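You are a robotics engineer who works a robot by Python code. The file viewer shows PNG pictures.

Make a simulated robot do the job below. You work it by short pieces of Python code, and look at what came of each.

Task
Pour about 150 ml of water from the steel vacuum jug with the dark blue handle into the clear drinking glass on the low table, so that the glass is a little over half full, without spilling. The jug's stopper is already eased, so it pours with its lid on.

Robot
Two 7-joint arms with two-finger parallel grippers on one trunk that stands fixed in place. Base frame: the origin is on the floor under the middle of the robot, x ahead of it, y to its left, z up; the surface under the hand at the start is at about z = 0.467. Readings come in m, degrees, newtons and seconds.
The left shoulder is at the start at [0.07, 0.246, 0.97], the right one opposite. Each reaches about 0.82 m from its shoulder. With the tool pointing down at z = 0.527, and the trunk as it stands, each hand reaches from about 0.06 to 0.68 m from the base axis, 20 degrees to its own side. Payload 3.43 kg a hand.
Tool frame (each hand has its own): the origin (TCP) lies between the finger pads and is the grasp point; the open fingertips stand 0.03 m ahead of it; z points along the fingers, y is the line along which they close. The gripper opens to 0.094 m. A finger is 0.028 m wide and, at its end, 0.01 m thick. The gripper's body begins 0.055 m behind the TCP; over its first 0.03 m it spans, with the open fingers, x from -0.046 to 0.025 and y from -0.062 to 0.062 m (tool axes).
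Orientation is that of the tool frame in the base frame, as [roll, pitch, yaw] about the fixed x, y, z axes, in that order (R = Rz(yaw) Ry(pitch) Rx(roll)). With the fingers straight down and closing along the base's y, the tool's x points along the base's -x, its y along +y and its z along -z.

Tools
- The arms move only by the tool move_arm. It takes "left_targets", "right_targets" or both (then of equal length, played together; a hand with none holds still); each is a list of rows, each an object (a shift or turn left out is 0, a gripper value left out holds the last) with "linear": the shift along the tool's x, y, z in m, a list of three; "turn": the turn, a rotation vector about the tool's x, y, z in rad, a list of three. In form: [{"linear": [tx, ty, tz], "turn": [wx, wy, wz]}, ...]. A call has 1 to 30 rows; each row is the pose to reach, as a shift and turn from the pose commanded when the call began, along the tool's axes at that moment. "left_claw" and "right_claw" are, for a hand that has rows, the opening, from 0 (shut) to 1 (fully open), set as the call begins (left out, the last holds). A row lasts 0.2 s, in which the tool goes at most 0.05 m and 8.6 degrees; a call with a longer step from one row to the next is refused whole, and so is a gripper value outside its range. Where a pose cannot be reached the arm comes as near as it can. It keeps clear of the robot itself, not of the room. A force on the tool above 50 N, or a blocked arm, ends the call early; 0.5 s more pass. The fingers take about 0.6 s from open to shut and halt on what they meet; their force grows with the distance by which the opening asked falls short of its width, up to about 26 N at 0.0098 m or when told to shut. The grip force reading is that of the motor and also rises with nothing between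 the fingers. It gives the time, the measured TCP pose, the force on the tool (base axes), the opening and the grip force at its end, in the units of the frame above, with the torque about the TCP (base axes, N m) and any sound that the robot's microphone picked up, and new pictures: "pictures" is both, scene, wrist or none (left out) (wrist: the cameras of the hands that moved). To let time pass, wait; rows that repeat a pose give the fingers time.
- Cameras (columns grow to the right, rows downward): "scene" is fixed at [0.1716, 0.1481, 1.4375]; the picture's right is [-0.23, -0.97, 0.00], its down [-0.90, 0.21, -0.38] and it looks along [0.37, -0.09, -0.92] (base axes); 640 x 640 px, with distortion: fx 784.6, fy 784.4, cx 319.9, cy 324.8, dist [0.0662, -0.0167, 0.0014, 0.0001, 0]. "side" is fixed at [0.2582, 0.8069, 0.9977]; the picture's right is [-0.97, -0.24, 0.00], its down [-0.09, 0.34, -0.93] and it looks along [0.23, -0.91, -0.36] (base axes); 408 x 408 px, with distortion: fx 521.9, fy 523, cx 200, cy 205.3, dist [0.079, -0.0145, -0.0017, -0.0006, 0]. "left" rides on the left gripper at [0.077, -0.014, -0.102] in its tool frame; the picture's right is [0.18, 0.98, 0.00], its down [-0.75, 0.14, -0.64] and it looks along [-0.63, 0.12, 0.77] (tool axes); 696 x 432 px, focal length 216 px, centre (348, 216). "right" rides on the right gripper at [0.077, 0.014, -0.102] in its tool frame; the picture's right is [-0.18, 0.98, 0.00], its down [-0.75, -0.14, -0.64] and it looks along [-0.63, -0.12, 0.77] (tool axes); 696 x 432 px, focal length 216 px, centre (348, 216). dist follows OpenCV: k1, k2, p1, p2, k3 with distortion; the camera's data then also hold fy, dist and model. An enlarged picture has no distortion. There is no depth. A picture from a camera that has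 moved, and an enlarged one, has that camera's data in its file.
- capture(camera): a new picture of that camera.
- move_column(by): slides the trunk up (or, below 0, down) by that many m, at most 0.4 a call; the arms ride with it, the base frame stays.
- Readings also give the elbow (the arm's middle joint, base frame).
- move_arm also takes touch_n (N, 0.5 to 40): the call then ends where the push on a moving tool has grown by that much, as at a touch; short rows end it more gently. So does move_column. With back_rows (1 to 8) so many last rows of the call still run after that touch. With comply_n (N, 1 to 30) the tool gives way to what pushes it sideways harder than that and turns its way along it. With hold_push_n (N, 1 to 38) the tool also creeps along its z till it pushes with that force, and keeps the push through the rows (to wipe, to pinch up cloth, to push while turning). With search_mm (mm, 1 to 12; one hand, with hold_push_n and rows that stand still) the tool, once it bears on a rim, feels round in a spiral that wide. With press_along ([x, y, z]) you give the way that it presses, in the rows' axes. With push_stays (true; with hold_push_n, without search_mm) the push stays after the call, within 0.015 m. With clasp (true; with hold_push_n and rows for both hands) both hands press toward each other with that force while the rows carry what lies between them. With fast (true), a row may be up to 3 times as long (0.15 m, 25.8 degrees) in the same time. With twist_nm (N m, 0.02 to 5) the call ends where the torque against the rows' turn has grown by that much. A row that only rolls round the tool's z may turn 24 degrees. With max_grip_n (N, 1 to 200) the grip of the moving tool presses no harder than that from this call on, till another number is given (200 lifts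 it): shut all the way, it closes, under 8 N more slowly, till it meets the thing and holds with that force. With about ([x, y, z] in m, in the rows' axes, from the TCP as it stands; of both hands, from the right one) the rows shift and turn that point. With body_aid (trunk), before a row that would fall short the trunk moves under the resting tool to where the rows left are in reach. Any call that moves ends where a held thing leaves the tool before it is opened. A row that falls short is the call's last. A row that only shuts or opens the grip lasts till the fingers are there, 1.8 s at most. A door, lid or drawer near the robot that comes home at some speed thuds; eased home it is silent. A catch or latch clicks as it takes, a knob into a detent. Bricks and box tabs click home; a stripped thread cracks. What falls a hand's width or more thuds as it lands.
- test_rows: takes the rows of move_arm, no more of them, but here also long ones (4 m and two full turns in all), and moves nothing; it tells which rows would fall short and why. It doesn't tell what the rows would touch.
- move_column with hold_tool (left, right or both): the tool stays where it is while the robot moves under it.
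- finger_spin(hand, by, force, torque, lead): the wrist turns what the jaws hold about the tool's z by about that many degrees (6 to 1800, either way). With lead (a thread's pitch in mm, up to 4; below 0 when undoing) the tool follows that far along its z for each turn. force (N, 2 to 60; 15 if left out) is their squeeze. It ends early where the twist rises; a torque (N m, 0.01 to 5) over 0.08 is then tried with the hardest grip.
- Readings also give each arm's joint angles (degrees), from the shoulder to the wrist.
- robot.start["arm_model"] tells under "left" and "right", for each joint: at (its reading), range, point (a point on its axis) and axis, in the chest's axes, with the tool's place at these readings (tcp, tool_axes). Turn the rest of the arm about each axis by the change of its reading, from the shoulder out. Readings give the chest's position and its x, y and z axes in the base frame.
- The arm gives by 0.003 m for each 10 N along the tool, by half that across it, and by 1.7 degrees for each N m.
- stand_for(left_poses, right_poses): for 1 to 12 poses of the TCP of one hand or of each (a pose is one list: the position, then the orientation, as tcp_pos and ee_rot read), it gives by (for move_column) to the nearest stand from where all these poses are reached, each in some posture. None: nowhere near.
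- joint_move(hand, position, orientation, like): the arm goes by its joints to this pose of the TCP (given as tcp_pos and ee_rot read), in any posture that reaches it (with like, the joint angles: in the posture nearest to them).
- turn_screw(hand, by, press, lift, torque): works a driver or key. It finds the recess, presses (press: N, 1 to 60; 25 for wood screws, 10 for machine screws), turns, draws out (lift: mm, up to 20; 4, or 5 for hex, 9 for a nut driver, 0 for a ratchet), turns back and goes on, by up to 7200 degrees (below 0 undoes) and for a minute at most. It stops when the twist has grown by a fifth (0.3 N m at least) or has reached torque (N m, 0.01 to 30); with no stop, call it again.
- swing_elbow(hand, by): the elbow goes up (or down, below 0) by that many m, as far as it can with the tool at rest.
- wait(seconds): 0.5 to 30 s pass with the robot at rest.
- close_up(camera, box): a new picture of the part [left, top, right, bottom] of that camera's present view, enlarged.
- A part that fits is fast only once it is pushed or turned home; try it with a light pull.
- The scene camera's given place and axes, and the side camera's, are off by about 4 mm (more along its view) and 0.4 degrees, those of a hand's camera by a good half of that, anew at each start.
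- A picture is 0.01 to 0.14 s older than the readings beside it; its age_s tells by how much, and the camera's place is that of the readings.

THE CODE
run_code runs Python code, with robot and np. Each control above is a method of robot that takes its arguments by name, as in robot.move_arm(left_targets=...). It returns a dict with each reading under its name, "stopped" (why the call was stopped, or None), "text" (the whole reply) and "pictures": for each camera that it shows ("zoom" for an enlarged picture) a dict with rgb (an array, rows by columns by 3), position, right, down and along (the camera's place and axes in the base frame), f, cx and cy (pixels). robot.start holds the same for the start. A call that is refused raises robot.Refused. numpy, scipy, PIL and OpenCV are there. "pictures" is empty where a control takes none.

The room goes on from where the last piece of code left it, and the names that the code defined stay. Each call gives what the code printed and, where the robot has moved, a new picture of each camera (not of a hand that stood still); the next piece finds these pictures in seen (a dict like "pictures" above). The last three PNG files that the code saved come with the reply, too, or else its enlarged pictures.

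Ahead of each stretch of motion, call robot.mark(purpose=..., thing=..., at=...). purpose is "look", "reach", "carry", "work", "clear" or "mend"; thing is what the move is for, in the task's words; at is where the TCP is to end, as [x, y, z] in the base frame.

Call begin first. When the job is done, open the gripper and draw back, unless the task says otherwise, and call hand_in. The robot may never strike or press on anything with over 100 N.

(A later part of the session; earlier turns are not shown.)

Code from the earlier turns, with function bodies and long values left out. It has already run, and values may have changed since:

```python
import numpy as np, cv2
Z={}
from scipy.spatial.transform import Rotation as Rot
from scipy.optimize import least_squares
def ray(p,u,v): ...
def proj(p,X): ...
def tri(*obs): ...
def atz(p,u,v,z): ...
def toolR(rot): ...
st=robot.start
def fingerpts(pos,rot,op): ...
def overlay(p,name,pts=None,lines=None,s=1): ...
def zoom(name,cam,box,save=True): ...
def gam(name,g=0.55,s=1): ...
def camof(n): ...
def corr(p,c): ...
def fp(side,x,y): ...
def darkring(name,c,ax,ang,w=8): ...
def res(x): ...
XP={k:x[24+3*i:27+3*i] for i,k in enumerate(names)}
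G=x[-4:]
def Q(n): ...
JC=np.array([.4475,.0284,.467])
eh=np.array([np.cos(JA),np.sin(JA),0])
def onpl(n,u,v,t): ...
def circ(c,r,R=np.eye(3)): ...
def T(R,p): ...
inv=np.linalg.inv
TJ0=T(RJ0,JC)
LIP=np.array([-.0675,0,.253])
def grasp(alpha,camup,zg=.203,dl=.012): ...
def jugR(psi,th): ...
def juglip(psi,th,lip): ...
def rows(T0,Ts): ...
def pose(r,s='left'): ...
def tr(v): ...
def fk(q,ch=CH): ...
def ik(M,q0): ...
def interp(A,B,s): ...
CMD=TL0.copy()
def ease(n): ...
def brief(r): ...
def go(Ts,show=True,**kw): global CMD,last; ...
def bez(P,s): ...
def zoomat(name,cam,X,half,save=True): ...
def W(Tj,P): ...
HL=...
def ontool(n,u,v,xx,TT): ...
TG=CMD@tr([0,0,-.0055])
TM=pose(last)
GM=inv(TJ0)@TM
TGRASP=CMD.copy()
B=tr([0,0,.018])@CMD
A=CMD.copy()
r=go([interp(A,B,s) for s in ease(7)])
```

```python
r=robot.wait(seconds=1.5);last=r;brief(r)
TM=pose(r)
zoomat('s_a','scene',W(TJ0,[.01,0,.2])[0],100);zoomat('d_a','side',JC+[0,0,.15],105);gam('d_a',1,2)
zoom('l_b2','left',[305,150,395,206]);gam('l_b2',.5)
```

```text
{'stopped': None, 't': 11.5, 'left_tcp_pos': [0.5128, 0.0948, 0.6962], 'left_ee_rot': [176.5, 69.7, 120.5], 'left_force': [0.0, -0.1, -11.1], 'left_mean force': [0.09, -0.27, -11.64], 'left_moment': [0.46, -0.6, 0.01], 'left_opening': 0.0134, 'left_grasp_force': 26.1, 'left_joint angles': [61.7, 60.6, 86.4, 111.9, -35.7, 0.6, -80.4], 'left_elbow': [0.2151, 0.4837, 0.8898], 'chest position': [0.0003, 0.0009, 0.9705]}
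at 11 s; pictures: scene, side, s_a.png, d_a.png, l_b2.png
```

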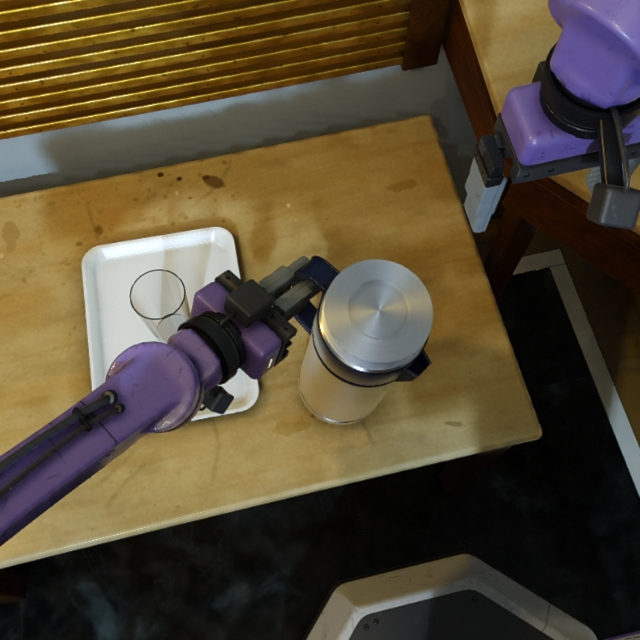

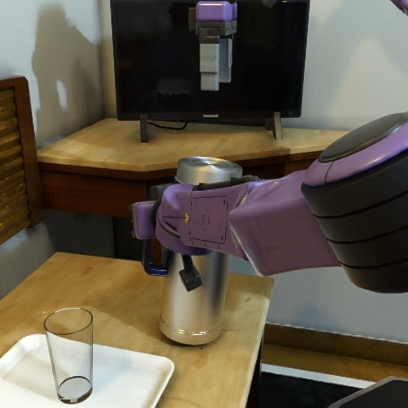

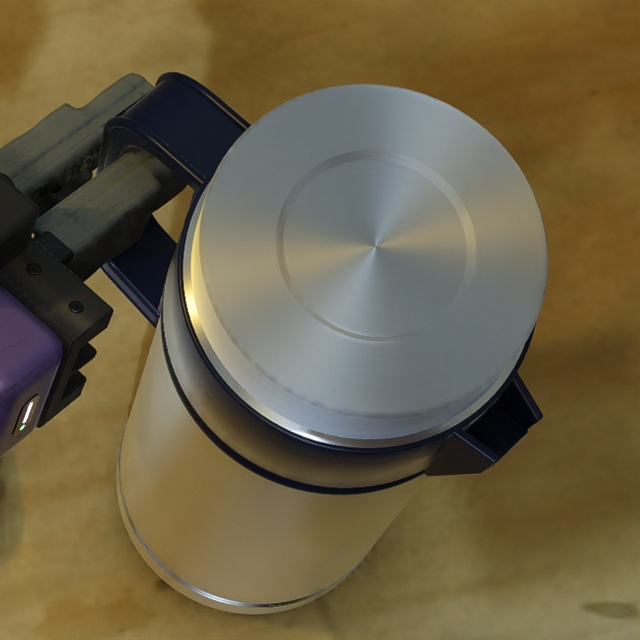

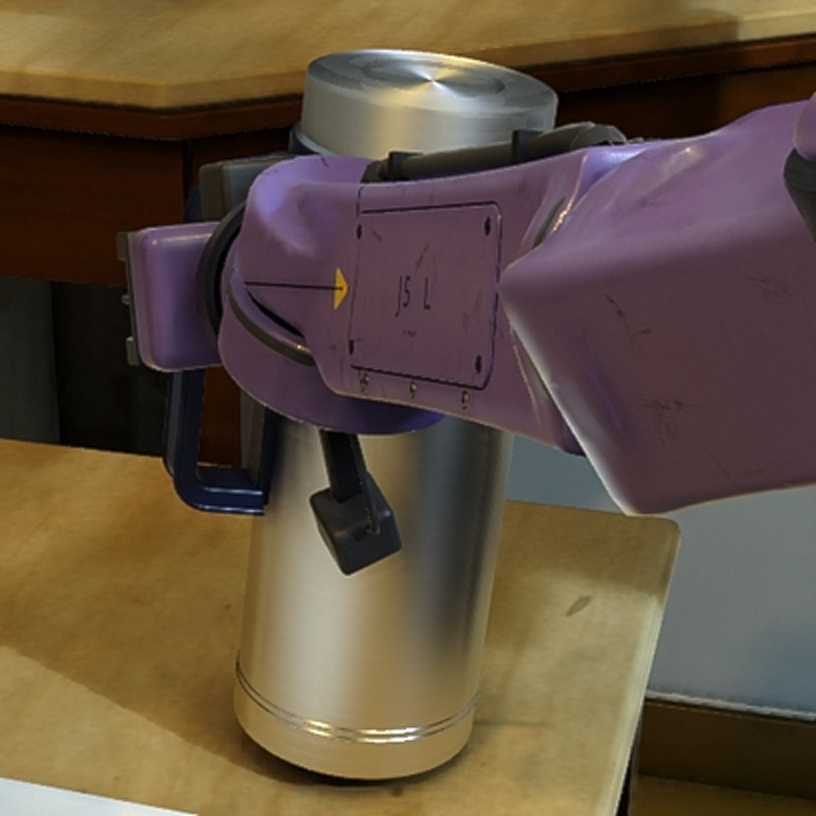

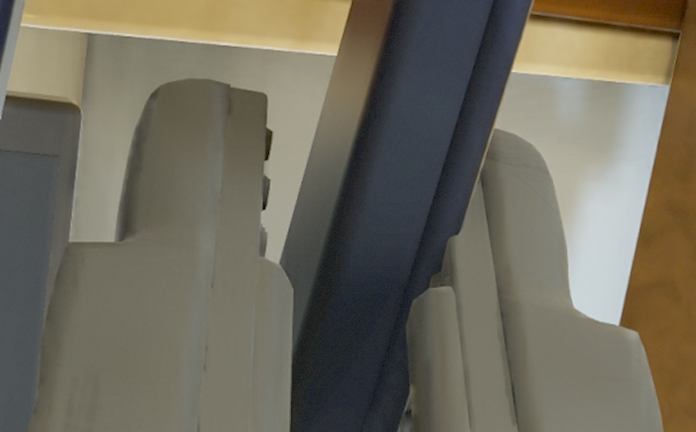

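```python
JP={k:W(inv(TJ0),XP[k])[0] for k in('lid','ckA','ckB','htop','hbot','hbin')}
JP['lipA']=np.array([-.0676,.008,.253]);JP['lipB']=np.array([-.0676,-.008,.253])
def fitjug(obs,T0,sr=.2):
    c=np.array([0,0,.2])
    def mk(x): return T0@tr(c)@T(Rot.from_rotvec(x[3:]).as_matrix(),x[:3])@tr(-c)
    def f(x):
        M=mk(x);r=list(x/np.array([.03]*3+[sr]*3))
        for k,n,u,v in obs:
            q=Q(n);X=W(M,JP[k])[0];r+=list((proj(q,X)[0]-[u,v])*((X-q['position'])@q['along'])/q['f']/.0006)
        return r
    s=least_squares(f,np.zeros(6));print('res',np.round(s.fun[6:],1));return mk(s.x)
def jangles(M):
    a=Rot.from_matrix(M[:3,:3]).as_euler('ZXY',degrees=True);return dict(psi=round(a[0],2),side=round(a[1],2),tilt=round(-a[2],2))
TJ=fitjug([('lid','s_a',376,246),('lid','d_a',216.5,40),('ckA','s_a',497,459),('ckB','s_a',541,417),('hbot','d_a',132,255.5),('hbin','d_a',131,246.5)],TJ0)
print(TJ,jangles(TJ));print('lowest',W(TJ,circ([0,0,0],.05))[:,2].min()-.467)
GN=inv(TJ)@TM;print(GN);print('rot in tool',np.degrees(Rot.from_matrix((inv(GN)@GM)[:3,:3]).as_rotvec()))
print('bar in tool',W(inv(GN),[[.0895,t,z] for t in(.011,-.011) for z in(.193,.222)]))
```

```text
res [-0.1 -0.2  0.1  0.1  0.4 -0.1 -0.3  0.2 -0.3  0.3  0.4 -0.3]
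[[ 0.853  -0.5129 -0.0964  0.467 ]
 [ 0.5059  0.8581 -0.0886  0.0535]
 [ 0.1281  0.0268  0.9914  0.4739]
 [ 0.      0.      0.      1.    ]] {'psi': np.float64(30.87), 'side': np.float64(1.54), 'tilt': np.float64(7.36)}
lowest 0.0003650731917026473
[[-0.1192  0.9928  0.0134  0.0885]
 [ 0.3217  0.0514 -0.9455  0.0178]
 [-0.9393 -0.1083 -0.3255  0.2123]
 [ 0.      0.      0.      1.    ]]
rot in tool [0.9913 1.2664 6.8838]
bar in tool [[ 0.0158  0.0028  0.0128]
 [-0.0114 -0.0004  0.0033]
 [ 0.0087  0.0016  0.0336]
 [-0.0185 -0.0015  0.0241]]
at 11 s; pictures: none, as the robot has not moved
```

```python
zoom('l_c2','left',[305,185,395,241]);gam('l_c2',.5)
zoom('l_d2','left',[305,215,395,271]);gam('l_d2',.5)
zoomat('r_b','right',TM[:3,3],45);gam('r_b',.6)
```

```text
at 11 s; pictures: l_c2.png, l_d2.png, r_b.png
```

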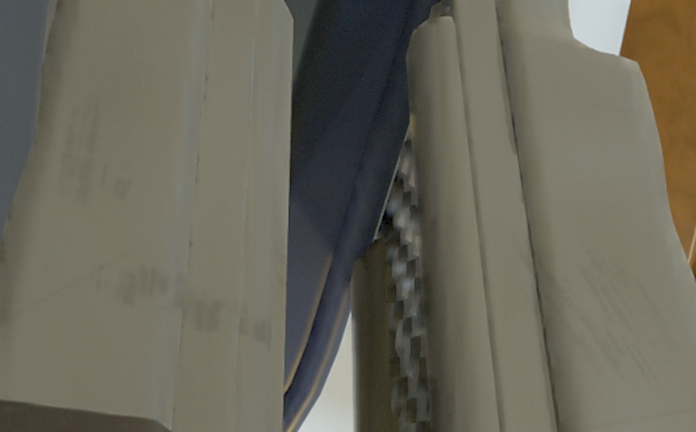

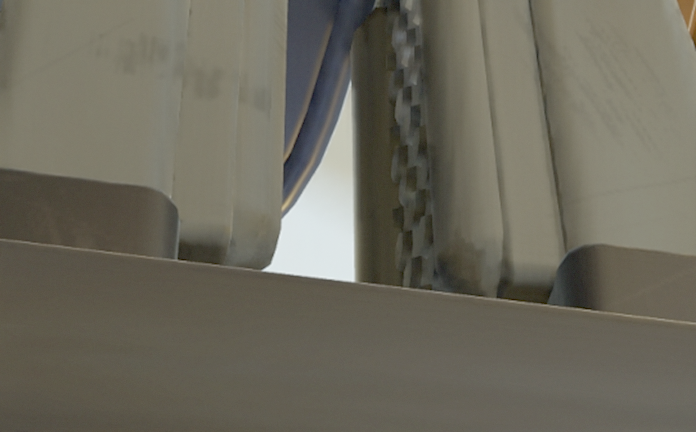

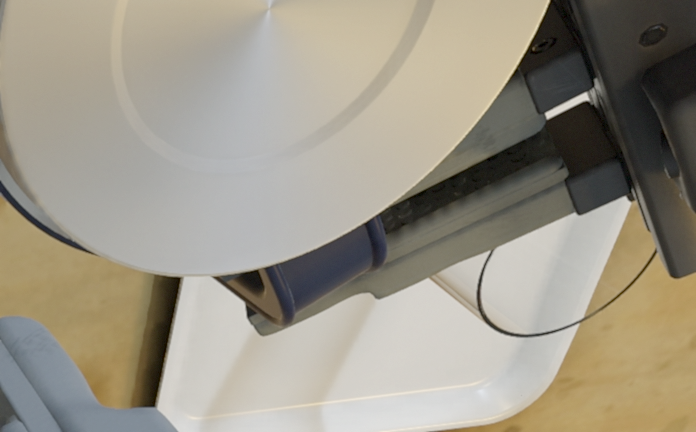

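```python
c=circ([0,0,0],.052);i=W(TJ,c)[:,2].argmin();P=W(TJ,c[i])[0];P[2]=.467
R1=jugR(32.5,0);TJ1=T(R1,P-R1@c[i]);print(TJ1[:3,3])
B=TGRASP.copy();B[:3,3]=W(TJ1,(inv(TJ0)@TGRASP)[:3,3])[0];print(B[:3,3]-CMD[:3,3])
A=CMD.copy()
robot.mark(purpose='mend',thing='the steel vacuum jug',at=B[:3,3].tolist())
r=go([interp(A,B,s) for s in ease(7)])
zoomat('s_a','scene',W(TJ1,[.01,0,.2])[0],100);zoomat('d_a','side',TJ1[:3,3]+[0,0,.15],105);gam('d_a',1,2)
```

```text
[0.4662 0.055  0.467 ]
[ 0.0203  0.025  -0.018 ]
{'stopped': None, 't': 13.2, 'left_tcp_pos': [0.532, 0.1176, 0.6799], 'left_ee_rot': [-178.0, 70.1, 125.7], 'left_force': [-0.5, -2.2, -0.6], 'left_moment': [0.0, 0.02, 0.03], 'left_opening': 0.0128, 'left_grasp_force': 26.2, 'left_joint angles': [50.3, 59.8, 99.3, 105.0, -32.2, -9.3, -81.5], 'left_elbow': [0.2029, 0.4807, 0.8642], "left joints allow a turn about the tool's z of": [130.0, -340.0], 'chest position': [0.0006, -0.001, 0.9704]}
err mm [-1.5 -0.8  1.6] deg [-0.47  0.5  -0.08]
at 13 s; pictures: scene, left, side, s_a.png, d_a.png
```

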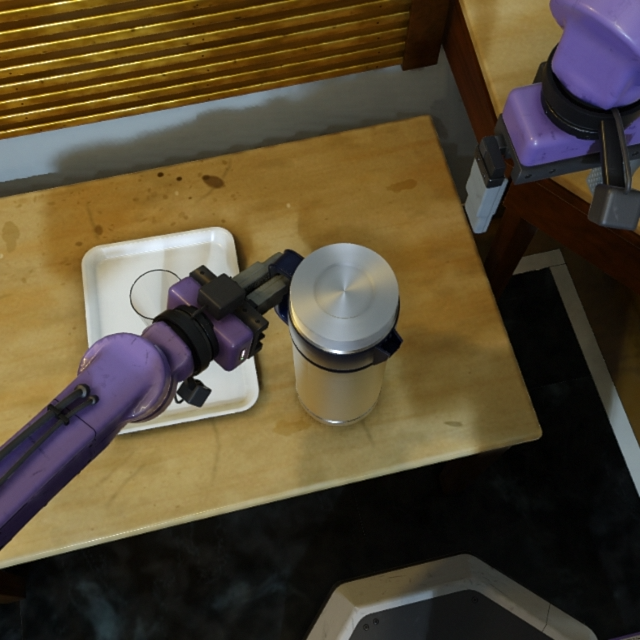

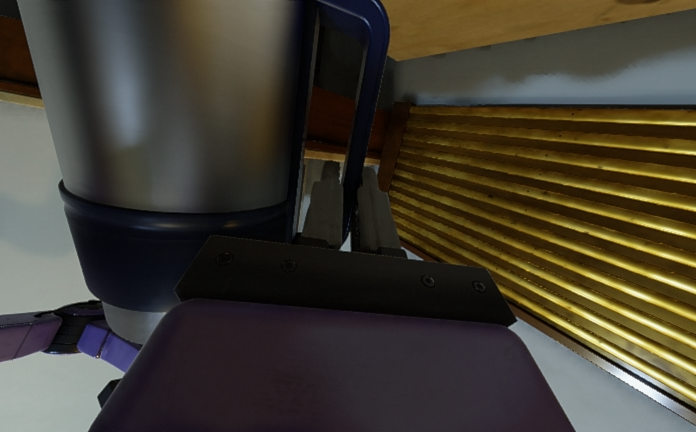

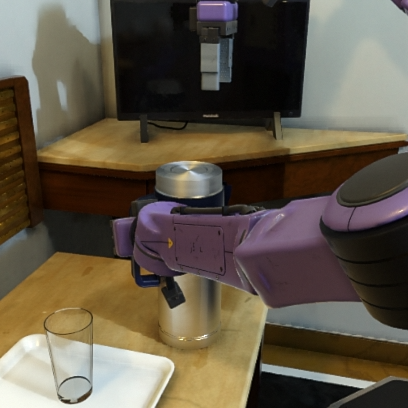

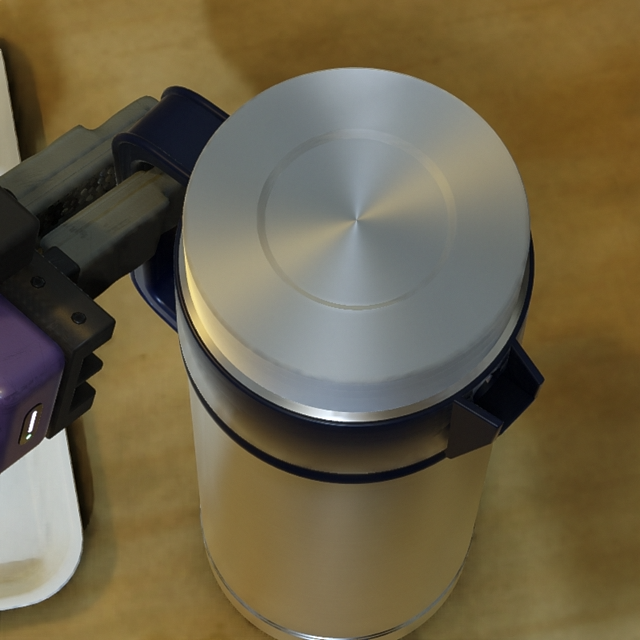

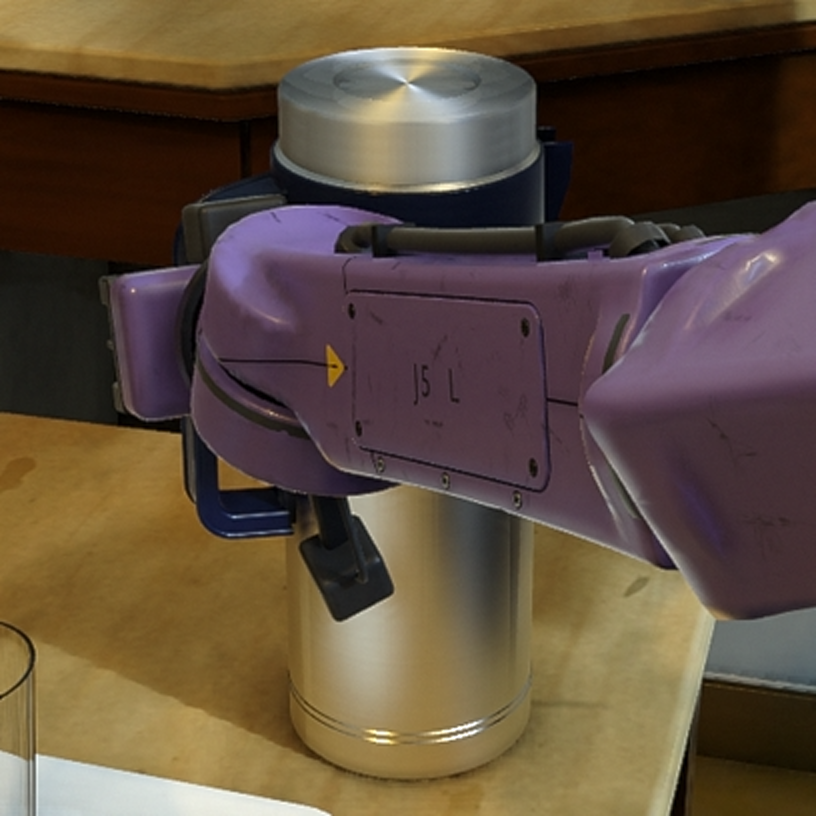

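```python
TJ=fitjug([('lid','s_a',357,220),('lid','d_a',204.5,41.5),('ckA','s_a',502,425),('ckB','s_a',543,378),('ckA','d_a',286,71.5),('ckB','d_a',277.5,64),('hbot','d_a',146.5,266)],TJ1)
print(TJ,jangles(TJ));TM=pose(last);GN=inv(TJ)@TM
print('bar in tool',W(inv(GN),[[.0895,t,z] for t in(.011,-.011) for z in(.193,.222)]))
for al,zg in[(10,.19),(5,.19),(0,.19)]:
    M=TJ@grasp(al,0,zg=zg,dl=.022)
    P=W(M,[[.077,-.014,-.102],[.1,.005,-.11],[.025,.046,-.055],[.025,.046,-.11]]);print(al,P,np.hypot(*(P[:,:2]-G[:2]).T))
zoom('l_c2','left',[305,185,395,241]);gam('l_c2',.5)
zoomat('s_b','scene',TM[:3,3]+[0,0,.01],28);gam('s_b',.5)
```

```text
res [ 0.3  0.5 -0.4  0.8  0.1 -0.9 -0.   1.   0.3 -1.1 -0.  -0.2 -0.6  0.3]
[[ 0.8312 -0.5559 -0.0037  0.4675]
 [ 0.5559  0.8312 -0.0064  0.0554]
 [ 0.0066  0.0032  1.      0.467 ]
 [ 0.      0.      0.      1.    ]] {'psi': np.float64(33.78), 'side': np.float64(0.18), 'tilt': np.float64(0.38)}
bar in tool [[ 0.0163  0.0003  0.0117]
 [-0.011  -0.0003  0.002 ]
 [ 0.0088  0.0003  0.0324]
 [-0.0185 -0.0003  0.0227]]
10 [[0.4551 0.2096 0.6036]
 [0.4644 0.2301 0.5825]
 [0.5356 0.1967 0.6469]
 [0.5055 0.2416 0.6566]] [0.1374 0.1244 0.0713 0.0825]
5 [[0.4581 0.2053 0.592 ]
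 [0.4684 0.2243 0.57  ]
 [0.5363 0.1956 0.64  ]
 [0.5059 0.2411 0.6449]] [0.1358 0.1213 0.0715 0.0821]
0 [[0.4616 0.2002 0.5809]
 [0.473  0.2175 0.5581]
 [0.5374 0.1941 0.6331]
 [0.5068 0.2398 0.6333]] [0.1341 0.1181 0.0718 0.0812]
at 13 s; pictures: l_c2.png, s_b.png
```

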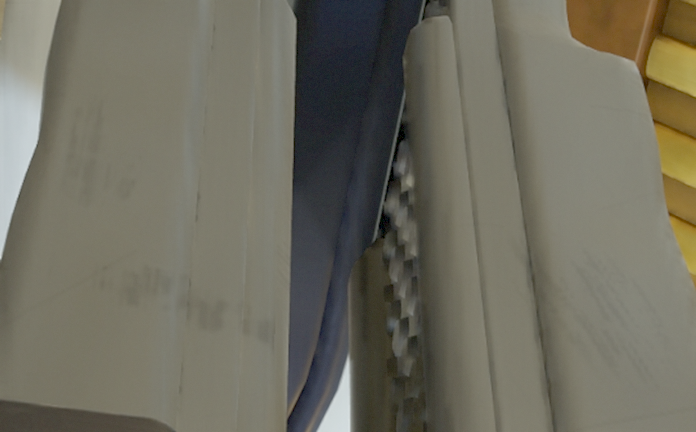

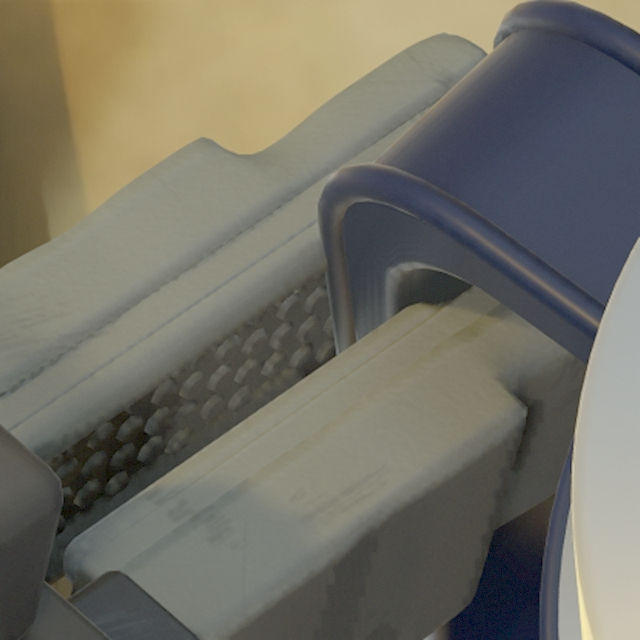

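```python
barp=W(TJ,[.0895,0,.205])[0];R1=jugR(33.8,0)
TJ1=T(R1,np.r_[(barp-R1@[.0895,0,0])[:2],.467]);print(TJ1[:3,3])
OFF=np.array([.002,0,-.0008])
g=grasp(10,0,zg=.19,dl=.0215);g[0,3]=.0895
B=tr(OFF)@TJ1@g;A=CMD.copy();print(inv(A)@B)
robot.mark(purpose='mend',thing='the dark blue handle of the steel vacuum jug',at=B[:3,3].tolist())
r=go([A,A]+[interp(A,B,s) for s in ease(5)],left_claw=.021/.094)
zoomat('s_b','scene',pose(r)[:3,3]+[0,0,.01],28);gam('s_b',.5)
zoom('l_c2','left',[305,165,395,221]);gam('l_c2',.5)
print('bar in tool',W(inv(pose(r))@TJ1,[[.0895,t,z] for t in(.011,-.011) for z in(.177,.203)]))
```

```text
[0.4668 0.054  0.467 ]
[[ 0.9848 -0.0006 -0.1736  0.0185]
 [ 0.0003  1.     -0.0017 -0.    ]
 [ 0.1736  0.0016  0.9848  0.0029]
 [ 0.      0.      0.      1.    ]]
{'stopped': None, 't': 15.6, 'left_tcp_pos': [0.5304, 0.1233, 0.6594], 'left_ee_rot': [179.2, 79.8, 123.1], 'left_force': [-0.3, -0.1, 0.1], 'left_moment': [-0.02, -0.01, 0.0], 'left_opening': 0.0208, 'left_grasp_force': 0.0, 'left_joint angles': [22.5, 51.9, 127.7, 99.0, -22.7, -20.3, -100.5], 'left_elbow': [0.1624, 0.46, 0.7966], "left joints allow a turn about the tool's z of": [90.0, -340.0], 'chest position': [0.0008, -0.0007, 0.9704]}
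err mm [-1.   1.9 -0.5] deg [ 0.24 -0.01  0.09]
bar in tool [[ 0.0132 -0.0019  0.0137]
 [-0.0124 -0.0019  0.0091]
 [ 0.0093 -0.002   0.0354]
 [-0.0163 -0.0019  0.0308]]
at 16 s; pictures: scene, left, side, s_b.png, l_c2.png
```

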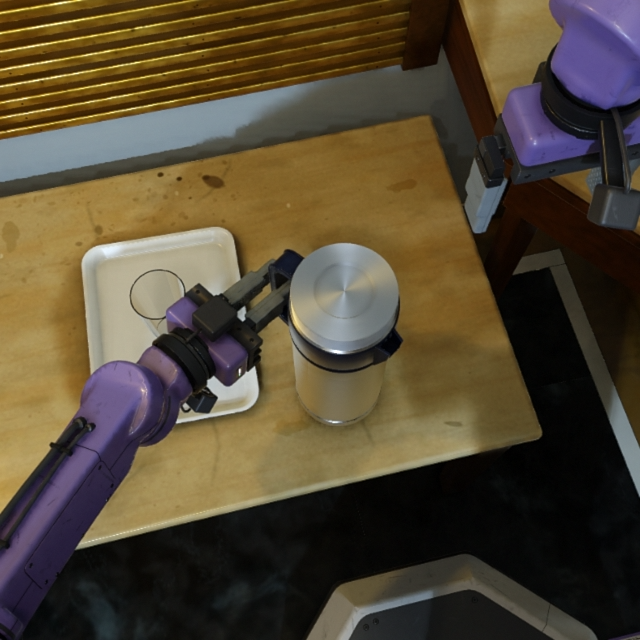

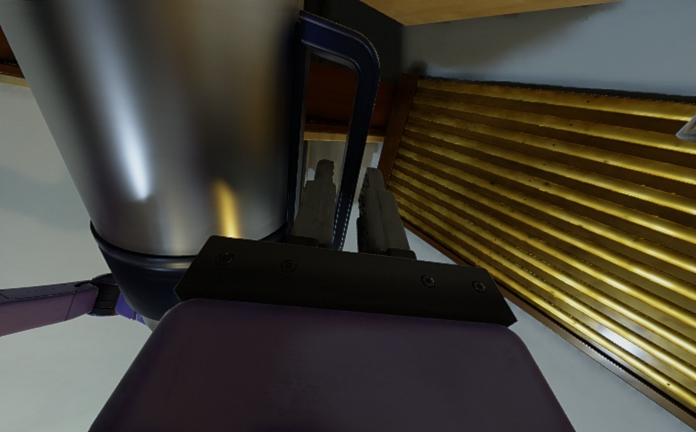

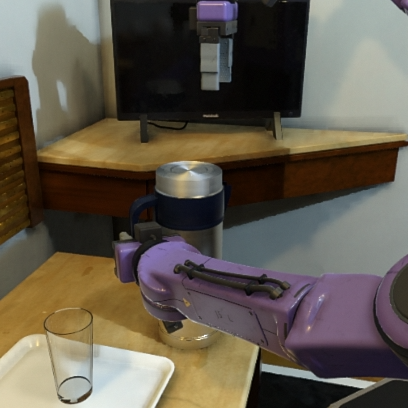

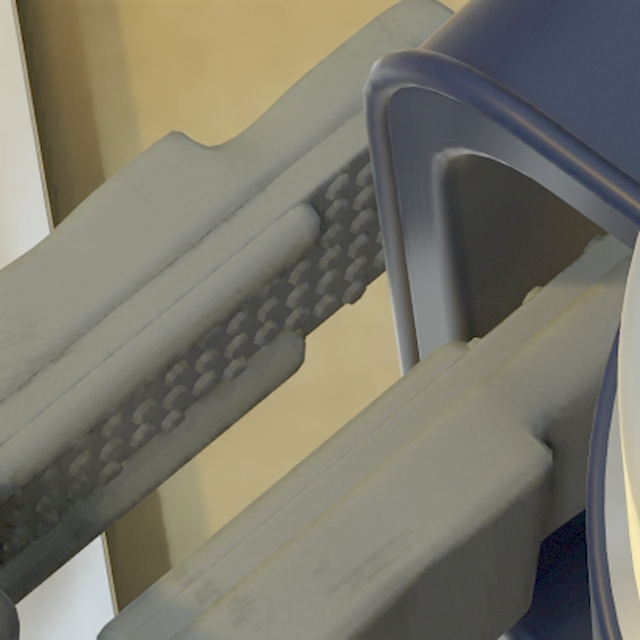

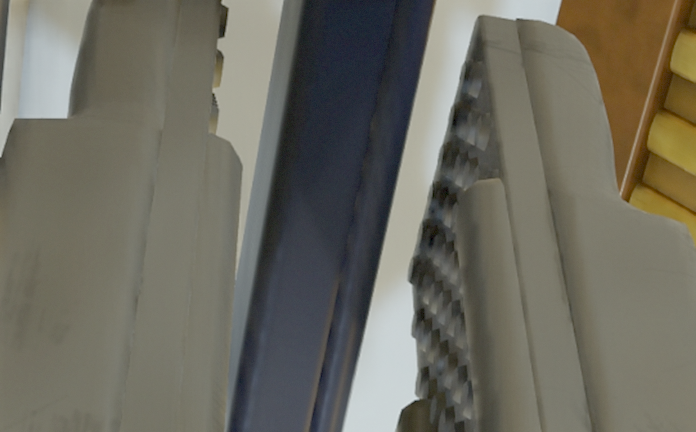

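```python
B=CMD@tr([0,-.0013,.0006])
r=go([B,B,B],left_claw=0)
zoomat('s_b','scene',pose(r)[:3,3]+[0,0,.01],28);gam('s_b',.5)
zoom('l_c2','left',[305,165,395,221]);gam('l_c2',.5)
zoomat('s_a','scene',W(TJ1,[.01,0,.25])[0],80)
overlay(Q('s_a'),'s_a',W(TJ1,[JP[k] for k in('lid','ckA','ckB')]),[W(TJ1,l) for l in HL])
print('bar in tool',W(inv(pose(r))@TJ1,[[.0895,t,z] for t in(.011,-.011) for z in(.177,.203)]))
```

```text
{'stopped': None, 't': 16.3, 'left_tcp_pos': [0.5291, 0.1214, 0.6601], 'left_ee_rot': [179.8, 80.0, 123.6], 'left_force': [-0.7, 1.4, 1.1], 'left_mean force': [-1.48, 1.48, 0.81], 'left_moment': [0.0, -0.02, -0.13], 'left_opening': 0.0085, 'left_grasp_force': 26.7, 'left_joint angles': [22.2, 51.7, 127.9, 98.9, -22.5, -20.6, -100.7], 'left_elbow': [0.1597, 0.4591, 0.7932], "left joints allow a turn about the tool's z of": [90.0, -340.0], 'chest position': [0.0007, -0.0003, 0.9702]}
err mm [-1.5  1.2  0.3] deg [ 0.02 -0.03 -0.  ]
bar in tool [[ 0.0141  0.0003  0.0129]
 [-0.0115  0.0003  0.0084]
 [ 0.0102  0.0003  0.0346]
 [-0.0154  0.0003  0.0301]]
at 16 s; pictures: scene, left, side, s_b.png, l_c2.png, s_a.png
```

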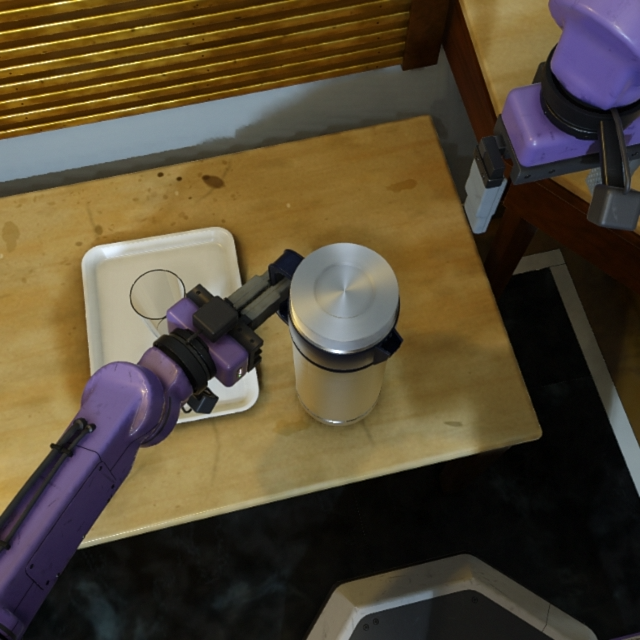

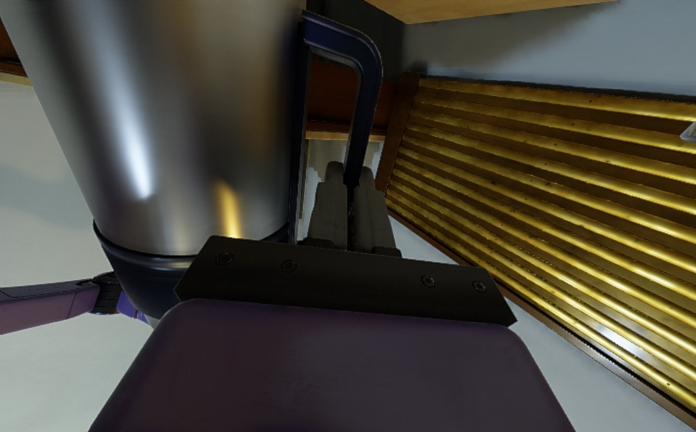

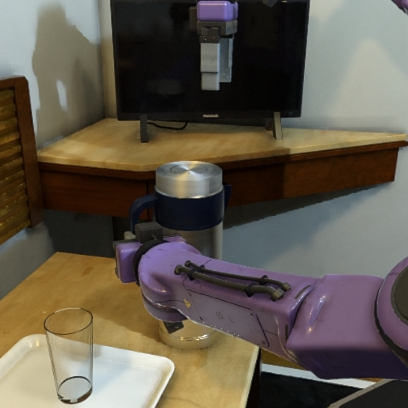

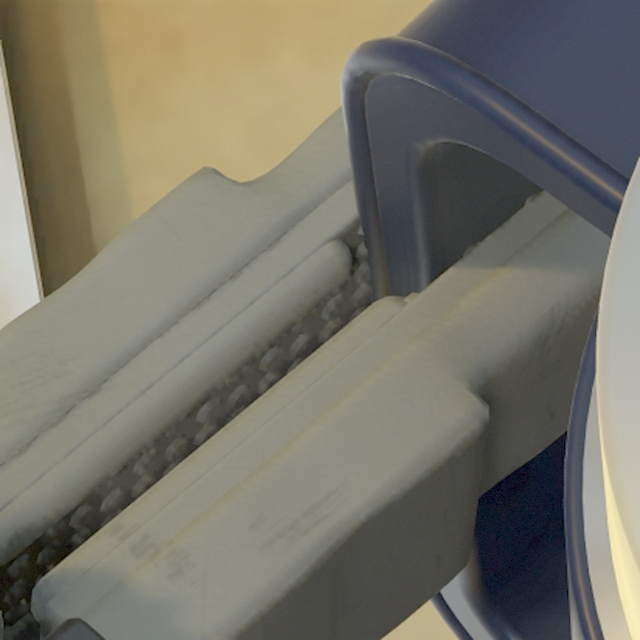

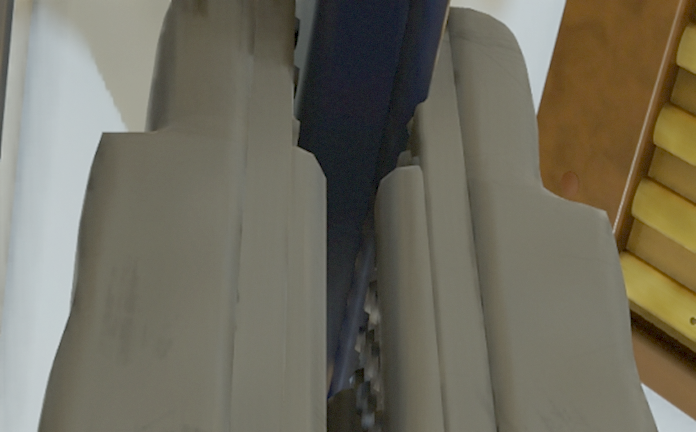

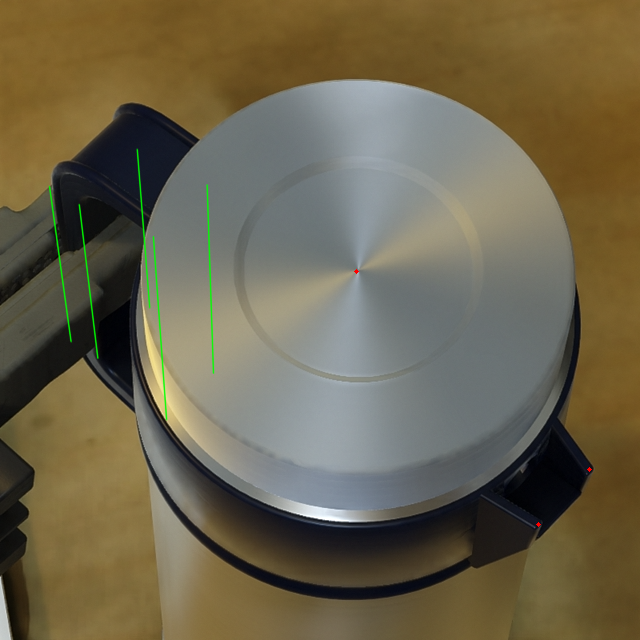

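```python
GC=inv(TJ1)@CMD     # commanded tool pose in the jug frame
GM=inv(TJ1)@pose(last)
Z['l_ref']=robot.capture(camera='left')['pictures']['left']
PIV=np.array([-.052,0,0])
def pivot(TJu,th,lift=0):
    return tr([0,0,lift])@TJu@tr(PIV)@T(jugR(0,th),np.zeros(3))@tr(-PIV)
n=20;t=np.arange(1,n+1)/n
def sm(x): x=np.clip(x,0,1);return (1-np.cos(np.pi*x))/2
path=[pivot(TJ1,24*sm(s/.72),.03*sm((s-.55)/.45))@GC for s in t]
print(robot.test_rows(left_targets=rows(CMD,path))['text'])
robot.mark(purpose='carry',thing='the steel vacuum jug',at=path[-1][:3,3].tolist())
r=go(path)
r=robot.wait(seconds=1.0);last=r;brief(r)
TJ=pose(r)@inv(GM);print(jangles(TJ))
def jugshow(n,TJ,s=1):
    q=Q(n);q['rgb']=(255*(q['rgb']/255.)**.7).astype(np.uint8)
    overlay(q,n,W(TJ,[JP[k] for k in('lid','ckA','ckB','lipA','lipB','hbot','htop')]),s=s)
zoomat('s_a','scene',W(TJ,[.01,0,.2])[0],110);zoomat('d_a','side',W(TJ,[0,0,.15])[0],115)
jugshow('s_a',TJ);jugshow('d_a',TJ,2)
zoom('l_c2','left',[305,165,395,221]);gam('l_c2',.5)
```

```text
every row is in reach
{'stopped': None, 't': 21.6, 'left_tcp_pos': [0.4551, 0.0707, 0.7323], 'left_ee_rot': [111.6, 64.4, 57.3], 'left_force': [-0.4, -0.3, -13.1], 'left_moment': [0.61, -0.36, 0.01], 'left_opening': 0.0086, 'left_grasp_force': 25.9, 'left_joint angles': [25.3, 61.8, 118.8, 125.5, -38.1, 7.9, -118.8], 'left_elbow': [0.1484, 0.4931, 0.8326], "left joints allow a turn about the tool's z of": [90.0, -360.0], 'chest position': [0.0, -0.0, 0.9703]}
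err mm [-0.2  0.9  1.4] deg [-0.17  0.26 -0.2 ]
{'stopped': None, 't': 22.6, 'left_tcp_pos': [0.4549, 0.0707, 0.7319], 'left_ee_rot': [111.6, 64.3, 57.4], 'left_force': [0.3, 0.2, -12.4], 'left_mean force': [-0.12, 0.04, -13.4], 'left_moment': [0.55, -0.32, -0.02], 'left_opening': 0.0086, 'left_grasp_force': 25.5, 'left_joint angles': [25.3, 61.8, 118.9, 125.5, -38.2, 7.9, -118.8], 'left_elbow': [0.1484, 0.4931, 0.8326], 'chest position': [0.0, -0.0, 0.9703]}
{'psi': np.float64(33.7), 'side': np.float64(0.04), 'tilt': np.float64(23.74)}
at 23 s; pictures: scene, left, side, s_a.png, d_a.png, l_c2.png
```

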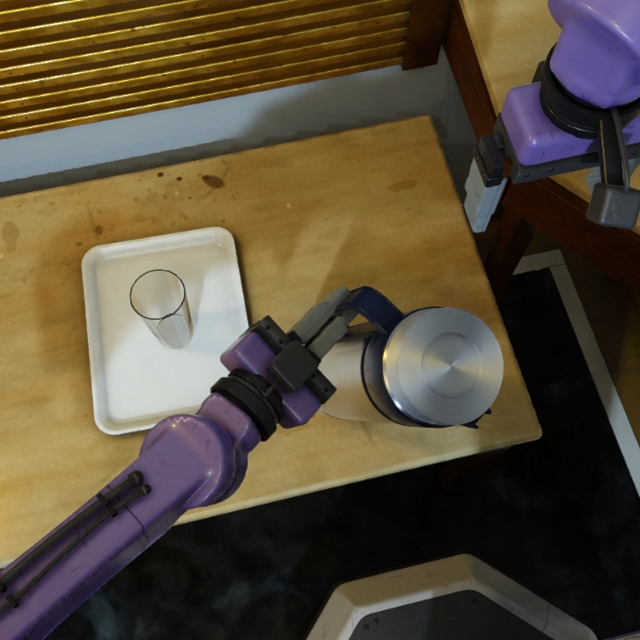

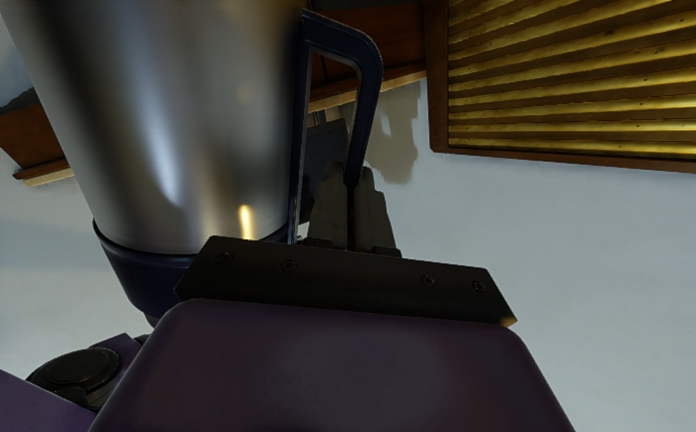

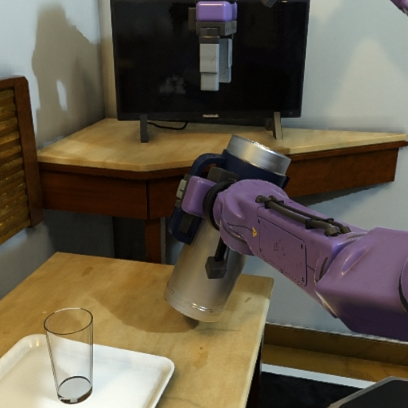

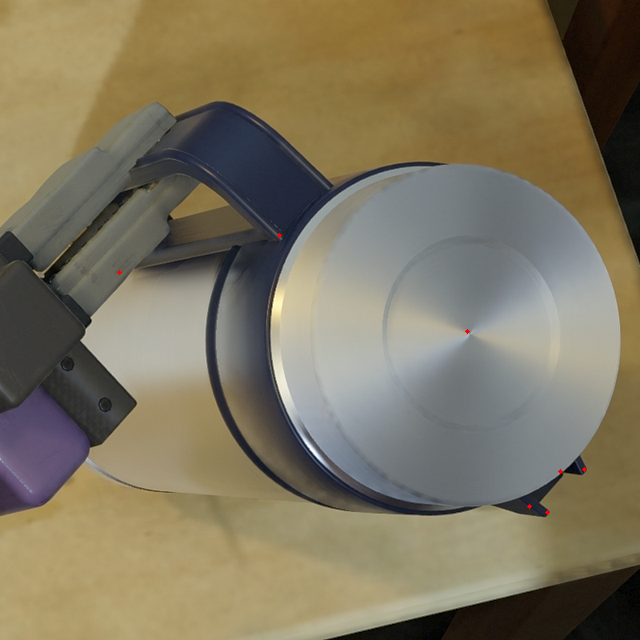

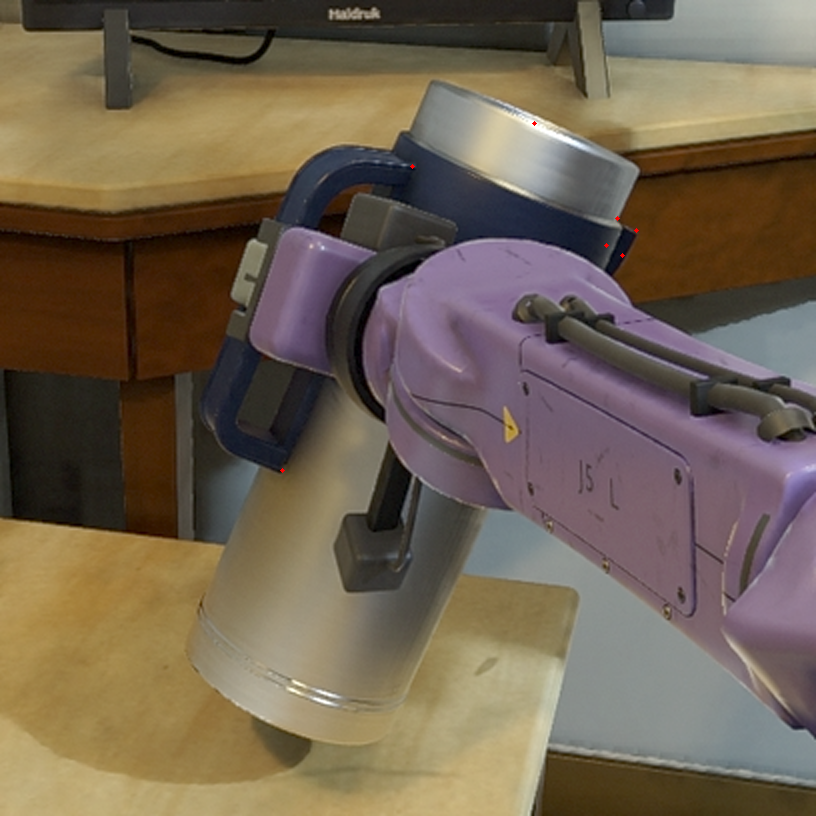

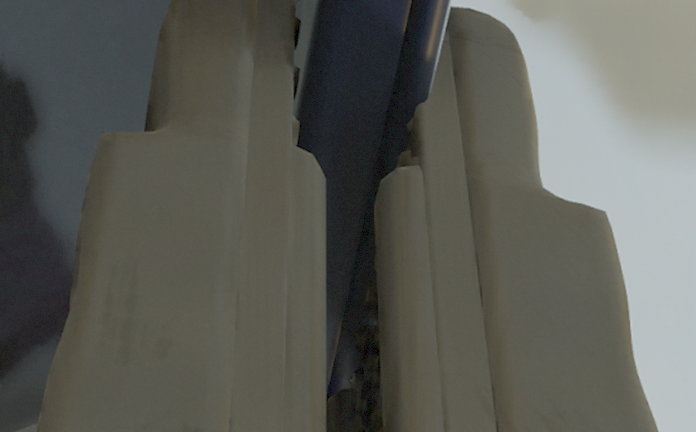

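```python
PSI=80.;ep=np.array([np.cos(np.radians(PSI)),np.sin(np.radians(PSI)),0])
def pourpose(th,back=.012):
    a=np.radians(th);z1=.484+.253*np.cos(a)-.013*np.sin(a);z2=G[2]+.021;k=.005
    z=k*np.logaddexp(z1/k,z2/k)
    return juglip(PSI,th,np.r_[G[:2],z]+back*ep)
JPTS=np.vstack([circ([0,0,z],.0555) for z in np.linspace(0,.298,31)]+[[[.095,t,z] for t in(-.012,.012) for z in np.linspace(.107,.25,10)],[[-.068,t,z] for t in(-.01,.01) for z in(.253,.267)]])
GPTS=np.vstack([circ([G[0],G[1],z],.025+.008*(z-.472)/.12) for z in np.linspace(.472,.593,13)])
TR=pose(st,'right')
RPTS=W(TR,[[x,y,z] for x in(-.025,.025) for y in np.linspace(-.064,.064,7) for z in np.linspace(-.15,.03,12)]+[[x,y,z] for x in(.06,.1) for y in(-.005,.035) for z in(-.12,-.085)])
from scipy.spatial import cKDTree
kg,kr=cKDTree(GPTS),cKDTree(RPTS)
def clear(M):
    P=W(M,JPTS);return kg.query(P)[0].min(),kr.query(P)[0].min(),P[:,2].min()-.467
def carry(JA_,JB_,s,psiA,thA,thB):
    a,b=JA_[:3,3],JB_[:3,3]
    p=bez([a,a+[.01,.06,.2],b+[-.03,-.015,.2],b],s)
    return T(jugR(psiA+(PSI-psiA)*sm(s/.9),thA+(thB-thA)*sm((s-.5)/.5)),p)
JA_=pivot(TJ1,24,.03);JB_=pourpose(38)
Js=[carry(JA_,JB_,s,33.8,24,38) for s in ease(28)]
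for M in Js: print(M[:3,3],W(M,LIP)[0],np.round(clear(M),3))
print(robot.test_rows(left_targets=rows(CMD,[M@GC for M in Js[1::2]]+[pourpose(t)@GC for t in range(42,95,4)]))['text'])
for t in range(38,95,6):print(t,W(pourpose(t),LIP)[0],np.round(clear(pourpose(t)),3))
```

```text
[0.4632 0.0521 0.52  ] [ 0.3264 -0.0394  0.7237] [0.149 0.066 0.03 ]
[0.4635 0.0539 0.5256] [ 0.3268 -0.0377  0.7292] [0.146 0.061 0.036]
[0.4642 0.0572 0.5345] [ 0.3276 -0.0346  0.7382] [0.143 0.054 0.045]
[0.4654 0.0624 0.5464] [ 0.3292 -0.0299  0.7501] [0.137 0.044 0.057]
[0.4673 0.0699 0.5606] [ 0.3318 -0.0236  0.7643] [0.129 0.035 0.071]
[0.4701 0.0803 0.5764] [ 0.3361 -0.0152  0.7801] [0.119 0.028 0.087]
[0.4741 0.0938 0.5931] [ 0.3422 -0.0047  0.7968] [0.107 0.028 0.104]
[0.4794 0.1108 0.6098] [0.3508 0.0081 0.8135] [0.097 0.034 0.12 ]
[0.486  0.1314 0.6256] [0.362  0.0232 0.8293] [0.088 0.044 0.136]
[0.4941 0.1554 0.6398] [0.3761 0.0406 0.8435] [0.083 0.059 0.15 ]
[0.5034 0.1823 0.6516] [0.393  0.0603 0.8553] [0.083 0.079 0.162]
[0.5139 0.2117 0.6605] [0.4126 0.082  0.8642] [0.078 0.104 0.171]
[0.5253 0.2426 0.666 ] [0.4342 0.1055 0.8697] [0.068 0.13  0.176]
[0.5371 0.2741 0.6679] [0.4571 0.1302 0.8715] [0.059 0.156 0.178]
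[0.5492 0.3051 0.6659] [0.4797 0.1543 0.8684] [0.052 0.182 0.176]
[0.5611 0.3348 0.6603] [0.5007 0.1755 0.8592] [0.047 0.205 0.169]
[0.5725 0.3621 0.6513] [0.5199 0.1936 0.8448] [0.049 0.225 0.159]
[0.583  0.3864 0.6394] [0.5369 0.2088 0.8262] [0.062 0.242 0.145]
[0.5925 0.4072 0.6252] [0.5514 0.2213 0.805 ] [0.072 0.257 0.129]
[0.6008 0.4242 0.6093] [0.563  0.2315 0.7825] [0.076 0.271 0.112]
[0.6077 0.4374 0.5926] [0.5717 0.2396 0.7603] [0.075 0.284 0.094]
[0.6134 0.4472 0.5759] [0.5778 0.2458 0.7394] [0.072 0.296 0.076]
[0.6178 0.454  0.56  ] [0.5819 0.2504 0.7207] [0.066 0.307 0.059]
[0.6211 0.4583 0.5458] [0.585  0.2534 0.7048] [0.06  0.316 0.045]
[0.6235 0.4608 0.5339] [0.5873 0.2553 0.6921] [0.055 0.323 0.033]
[0.6251 0.4621 0.525 ] [0.5888 0.2564 0.6829] [0.05  0.328 0.024]
[0.6259 0.4627 0.5194] [0.5897 0.2569 0.6772] [0.047 0.331 0.018]
[0.6262 0.4628 0.5176] [0.5899 0.257  0.6754] [0.046 0.332 0.016]
every row is in reach
38 [0.5899 0.257  0.6754] [0.046 0.332 0.016]
44 [0.5899 0.257  0.657 ] [0.042 0.338 0.016]
50 [0.5899 0.257  0.6367] [0.032 0.346 0.016]
56 [0.5899 0.257  0.6173] [0.021 0.354 0.019]
62 [0.5899 0.257  0.6128] [0.02  0.35  0.038]
68 [0.5899 0.257  0.6128] [0.023 0.34  0.062]
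74 [0.5899 0.257  0.6128] [0.025 0.329 0.088]
80 [0.5899 0.257  0.6128] [0.026 0.318 0.114]
86 [0.5899 0.257  0.6128] [0.026 0.307 0.14 ]
92 [0.5899 0.257  0.6128] [0.026 0.298 0.145]
at 23 s; pictures: scene, side
```

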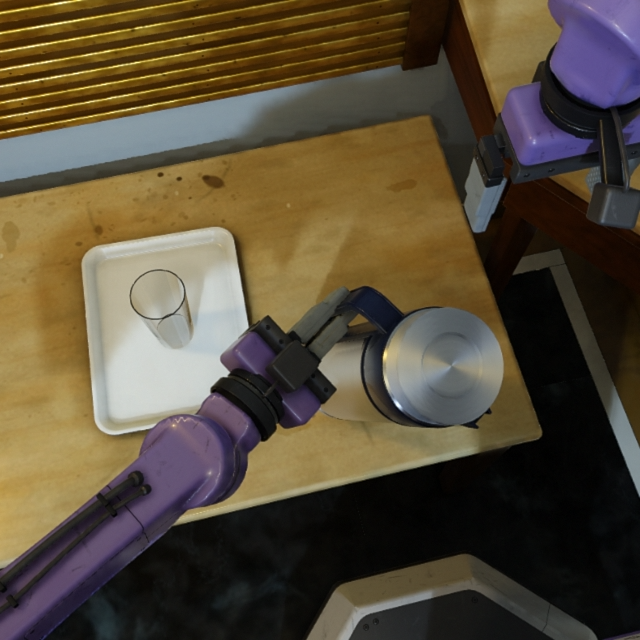

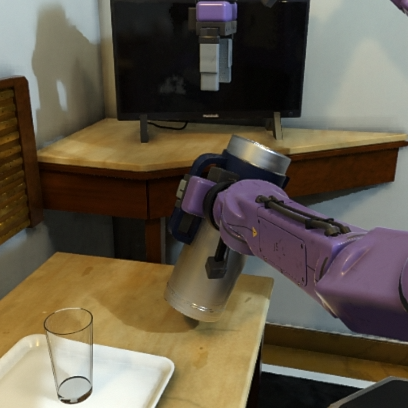

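```python
def carry(JA_,JB_,s,psiA,thA,thB):
    a,b=JA_[:3,3],JB_[:3,3]
    p=bez([a,a+[.01,.11,.2],b+[-.03,-.015,.19],b],s)
    return T(jugR(psiA+(PSI-psiA)*sm(s/.9),thA+(thB-thA)*np.clip((s-.5)/.5,0,1)**2),p)
Js=[carry(JA_,JB_,s,33.8,24,38) for s in ease(28)]
print(np.min([clear(M) for M in Js],0))
path=[M@GC for M in Js];tt=robot.test_rows(left_targets=rows(CMD,path))['text'];print(tt)
assert 'every row' in tt and np.min([clear(M) for M in Js],0)[0]>.035
robot.mark(purpose='carry',thing='the steel vacuum jug',at=path[-1][:3,3].tolist())
r=go(path);TH=38
TJ=pose(r)@inv(GM);print(jangles(TJ),W(TJ,LIP))
GMID=np.array([G[0],G[1],.555])
zoomat('s_a','scene',GMID+[0,0,.03],70);zoomat('d_a','side',GMID+[0,0,.03],80);zoomat('r_a','right',GMID+[0,0,.03],45)
jugshow('s_a',TJ);jugshow('d_a',TJ,2);jugshow('r_a',TJ)
```

```text
[0.0463 0.0369 0.0164]
every row is in reach
{'stopped': None, 't': 29.0, 'left_tcp_pos': [0.5991, 0.4176, 0.7241], 'left_ee_rot': [103.4, 51.0, 96.7], 'left_force': [0.3, -0.1, -13.1], 'left_moment': [0.32, 0.18, -0.01], 'left_opening': 0.0085, 'left_grasp_force': 25.4, 'left_joint angles': [34.7, 78.8, 115.5, 101.4, -63.4, 30.5, -90.5], 'left_elbow': [0.1264, 0.5252, 0.9103], "left joints allow a turn about the tool's z of": [80.0, -270.0], 'chest position': [0.002, 0.001, 0.9692]}
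err mm [ 0.4 -1.4 -0.7] deg [-0.16  0.53  0.04]
{'psi': np.float64(80.04), 'side': np.float64(0.5), 'tilt': np.float64(37.71)} [[0.5919 0.2558 0.6754]]
at 29 s; pictures: scene, left, side, s_a.png, d_a.png, r_a.png
```

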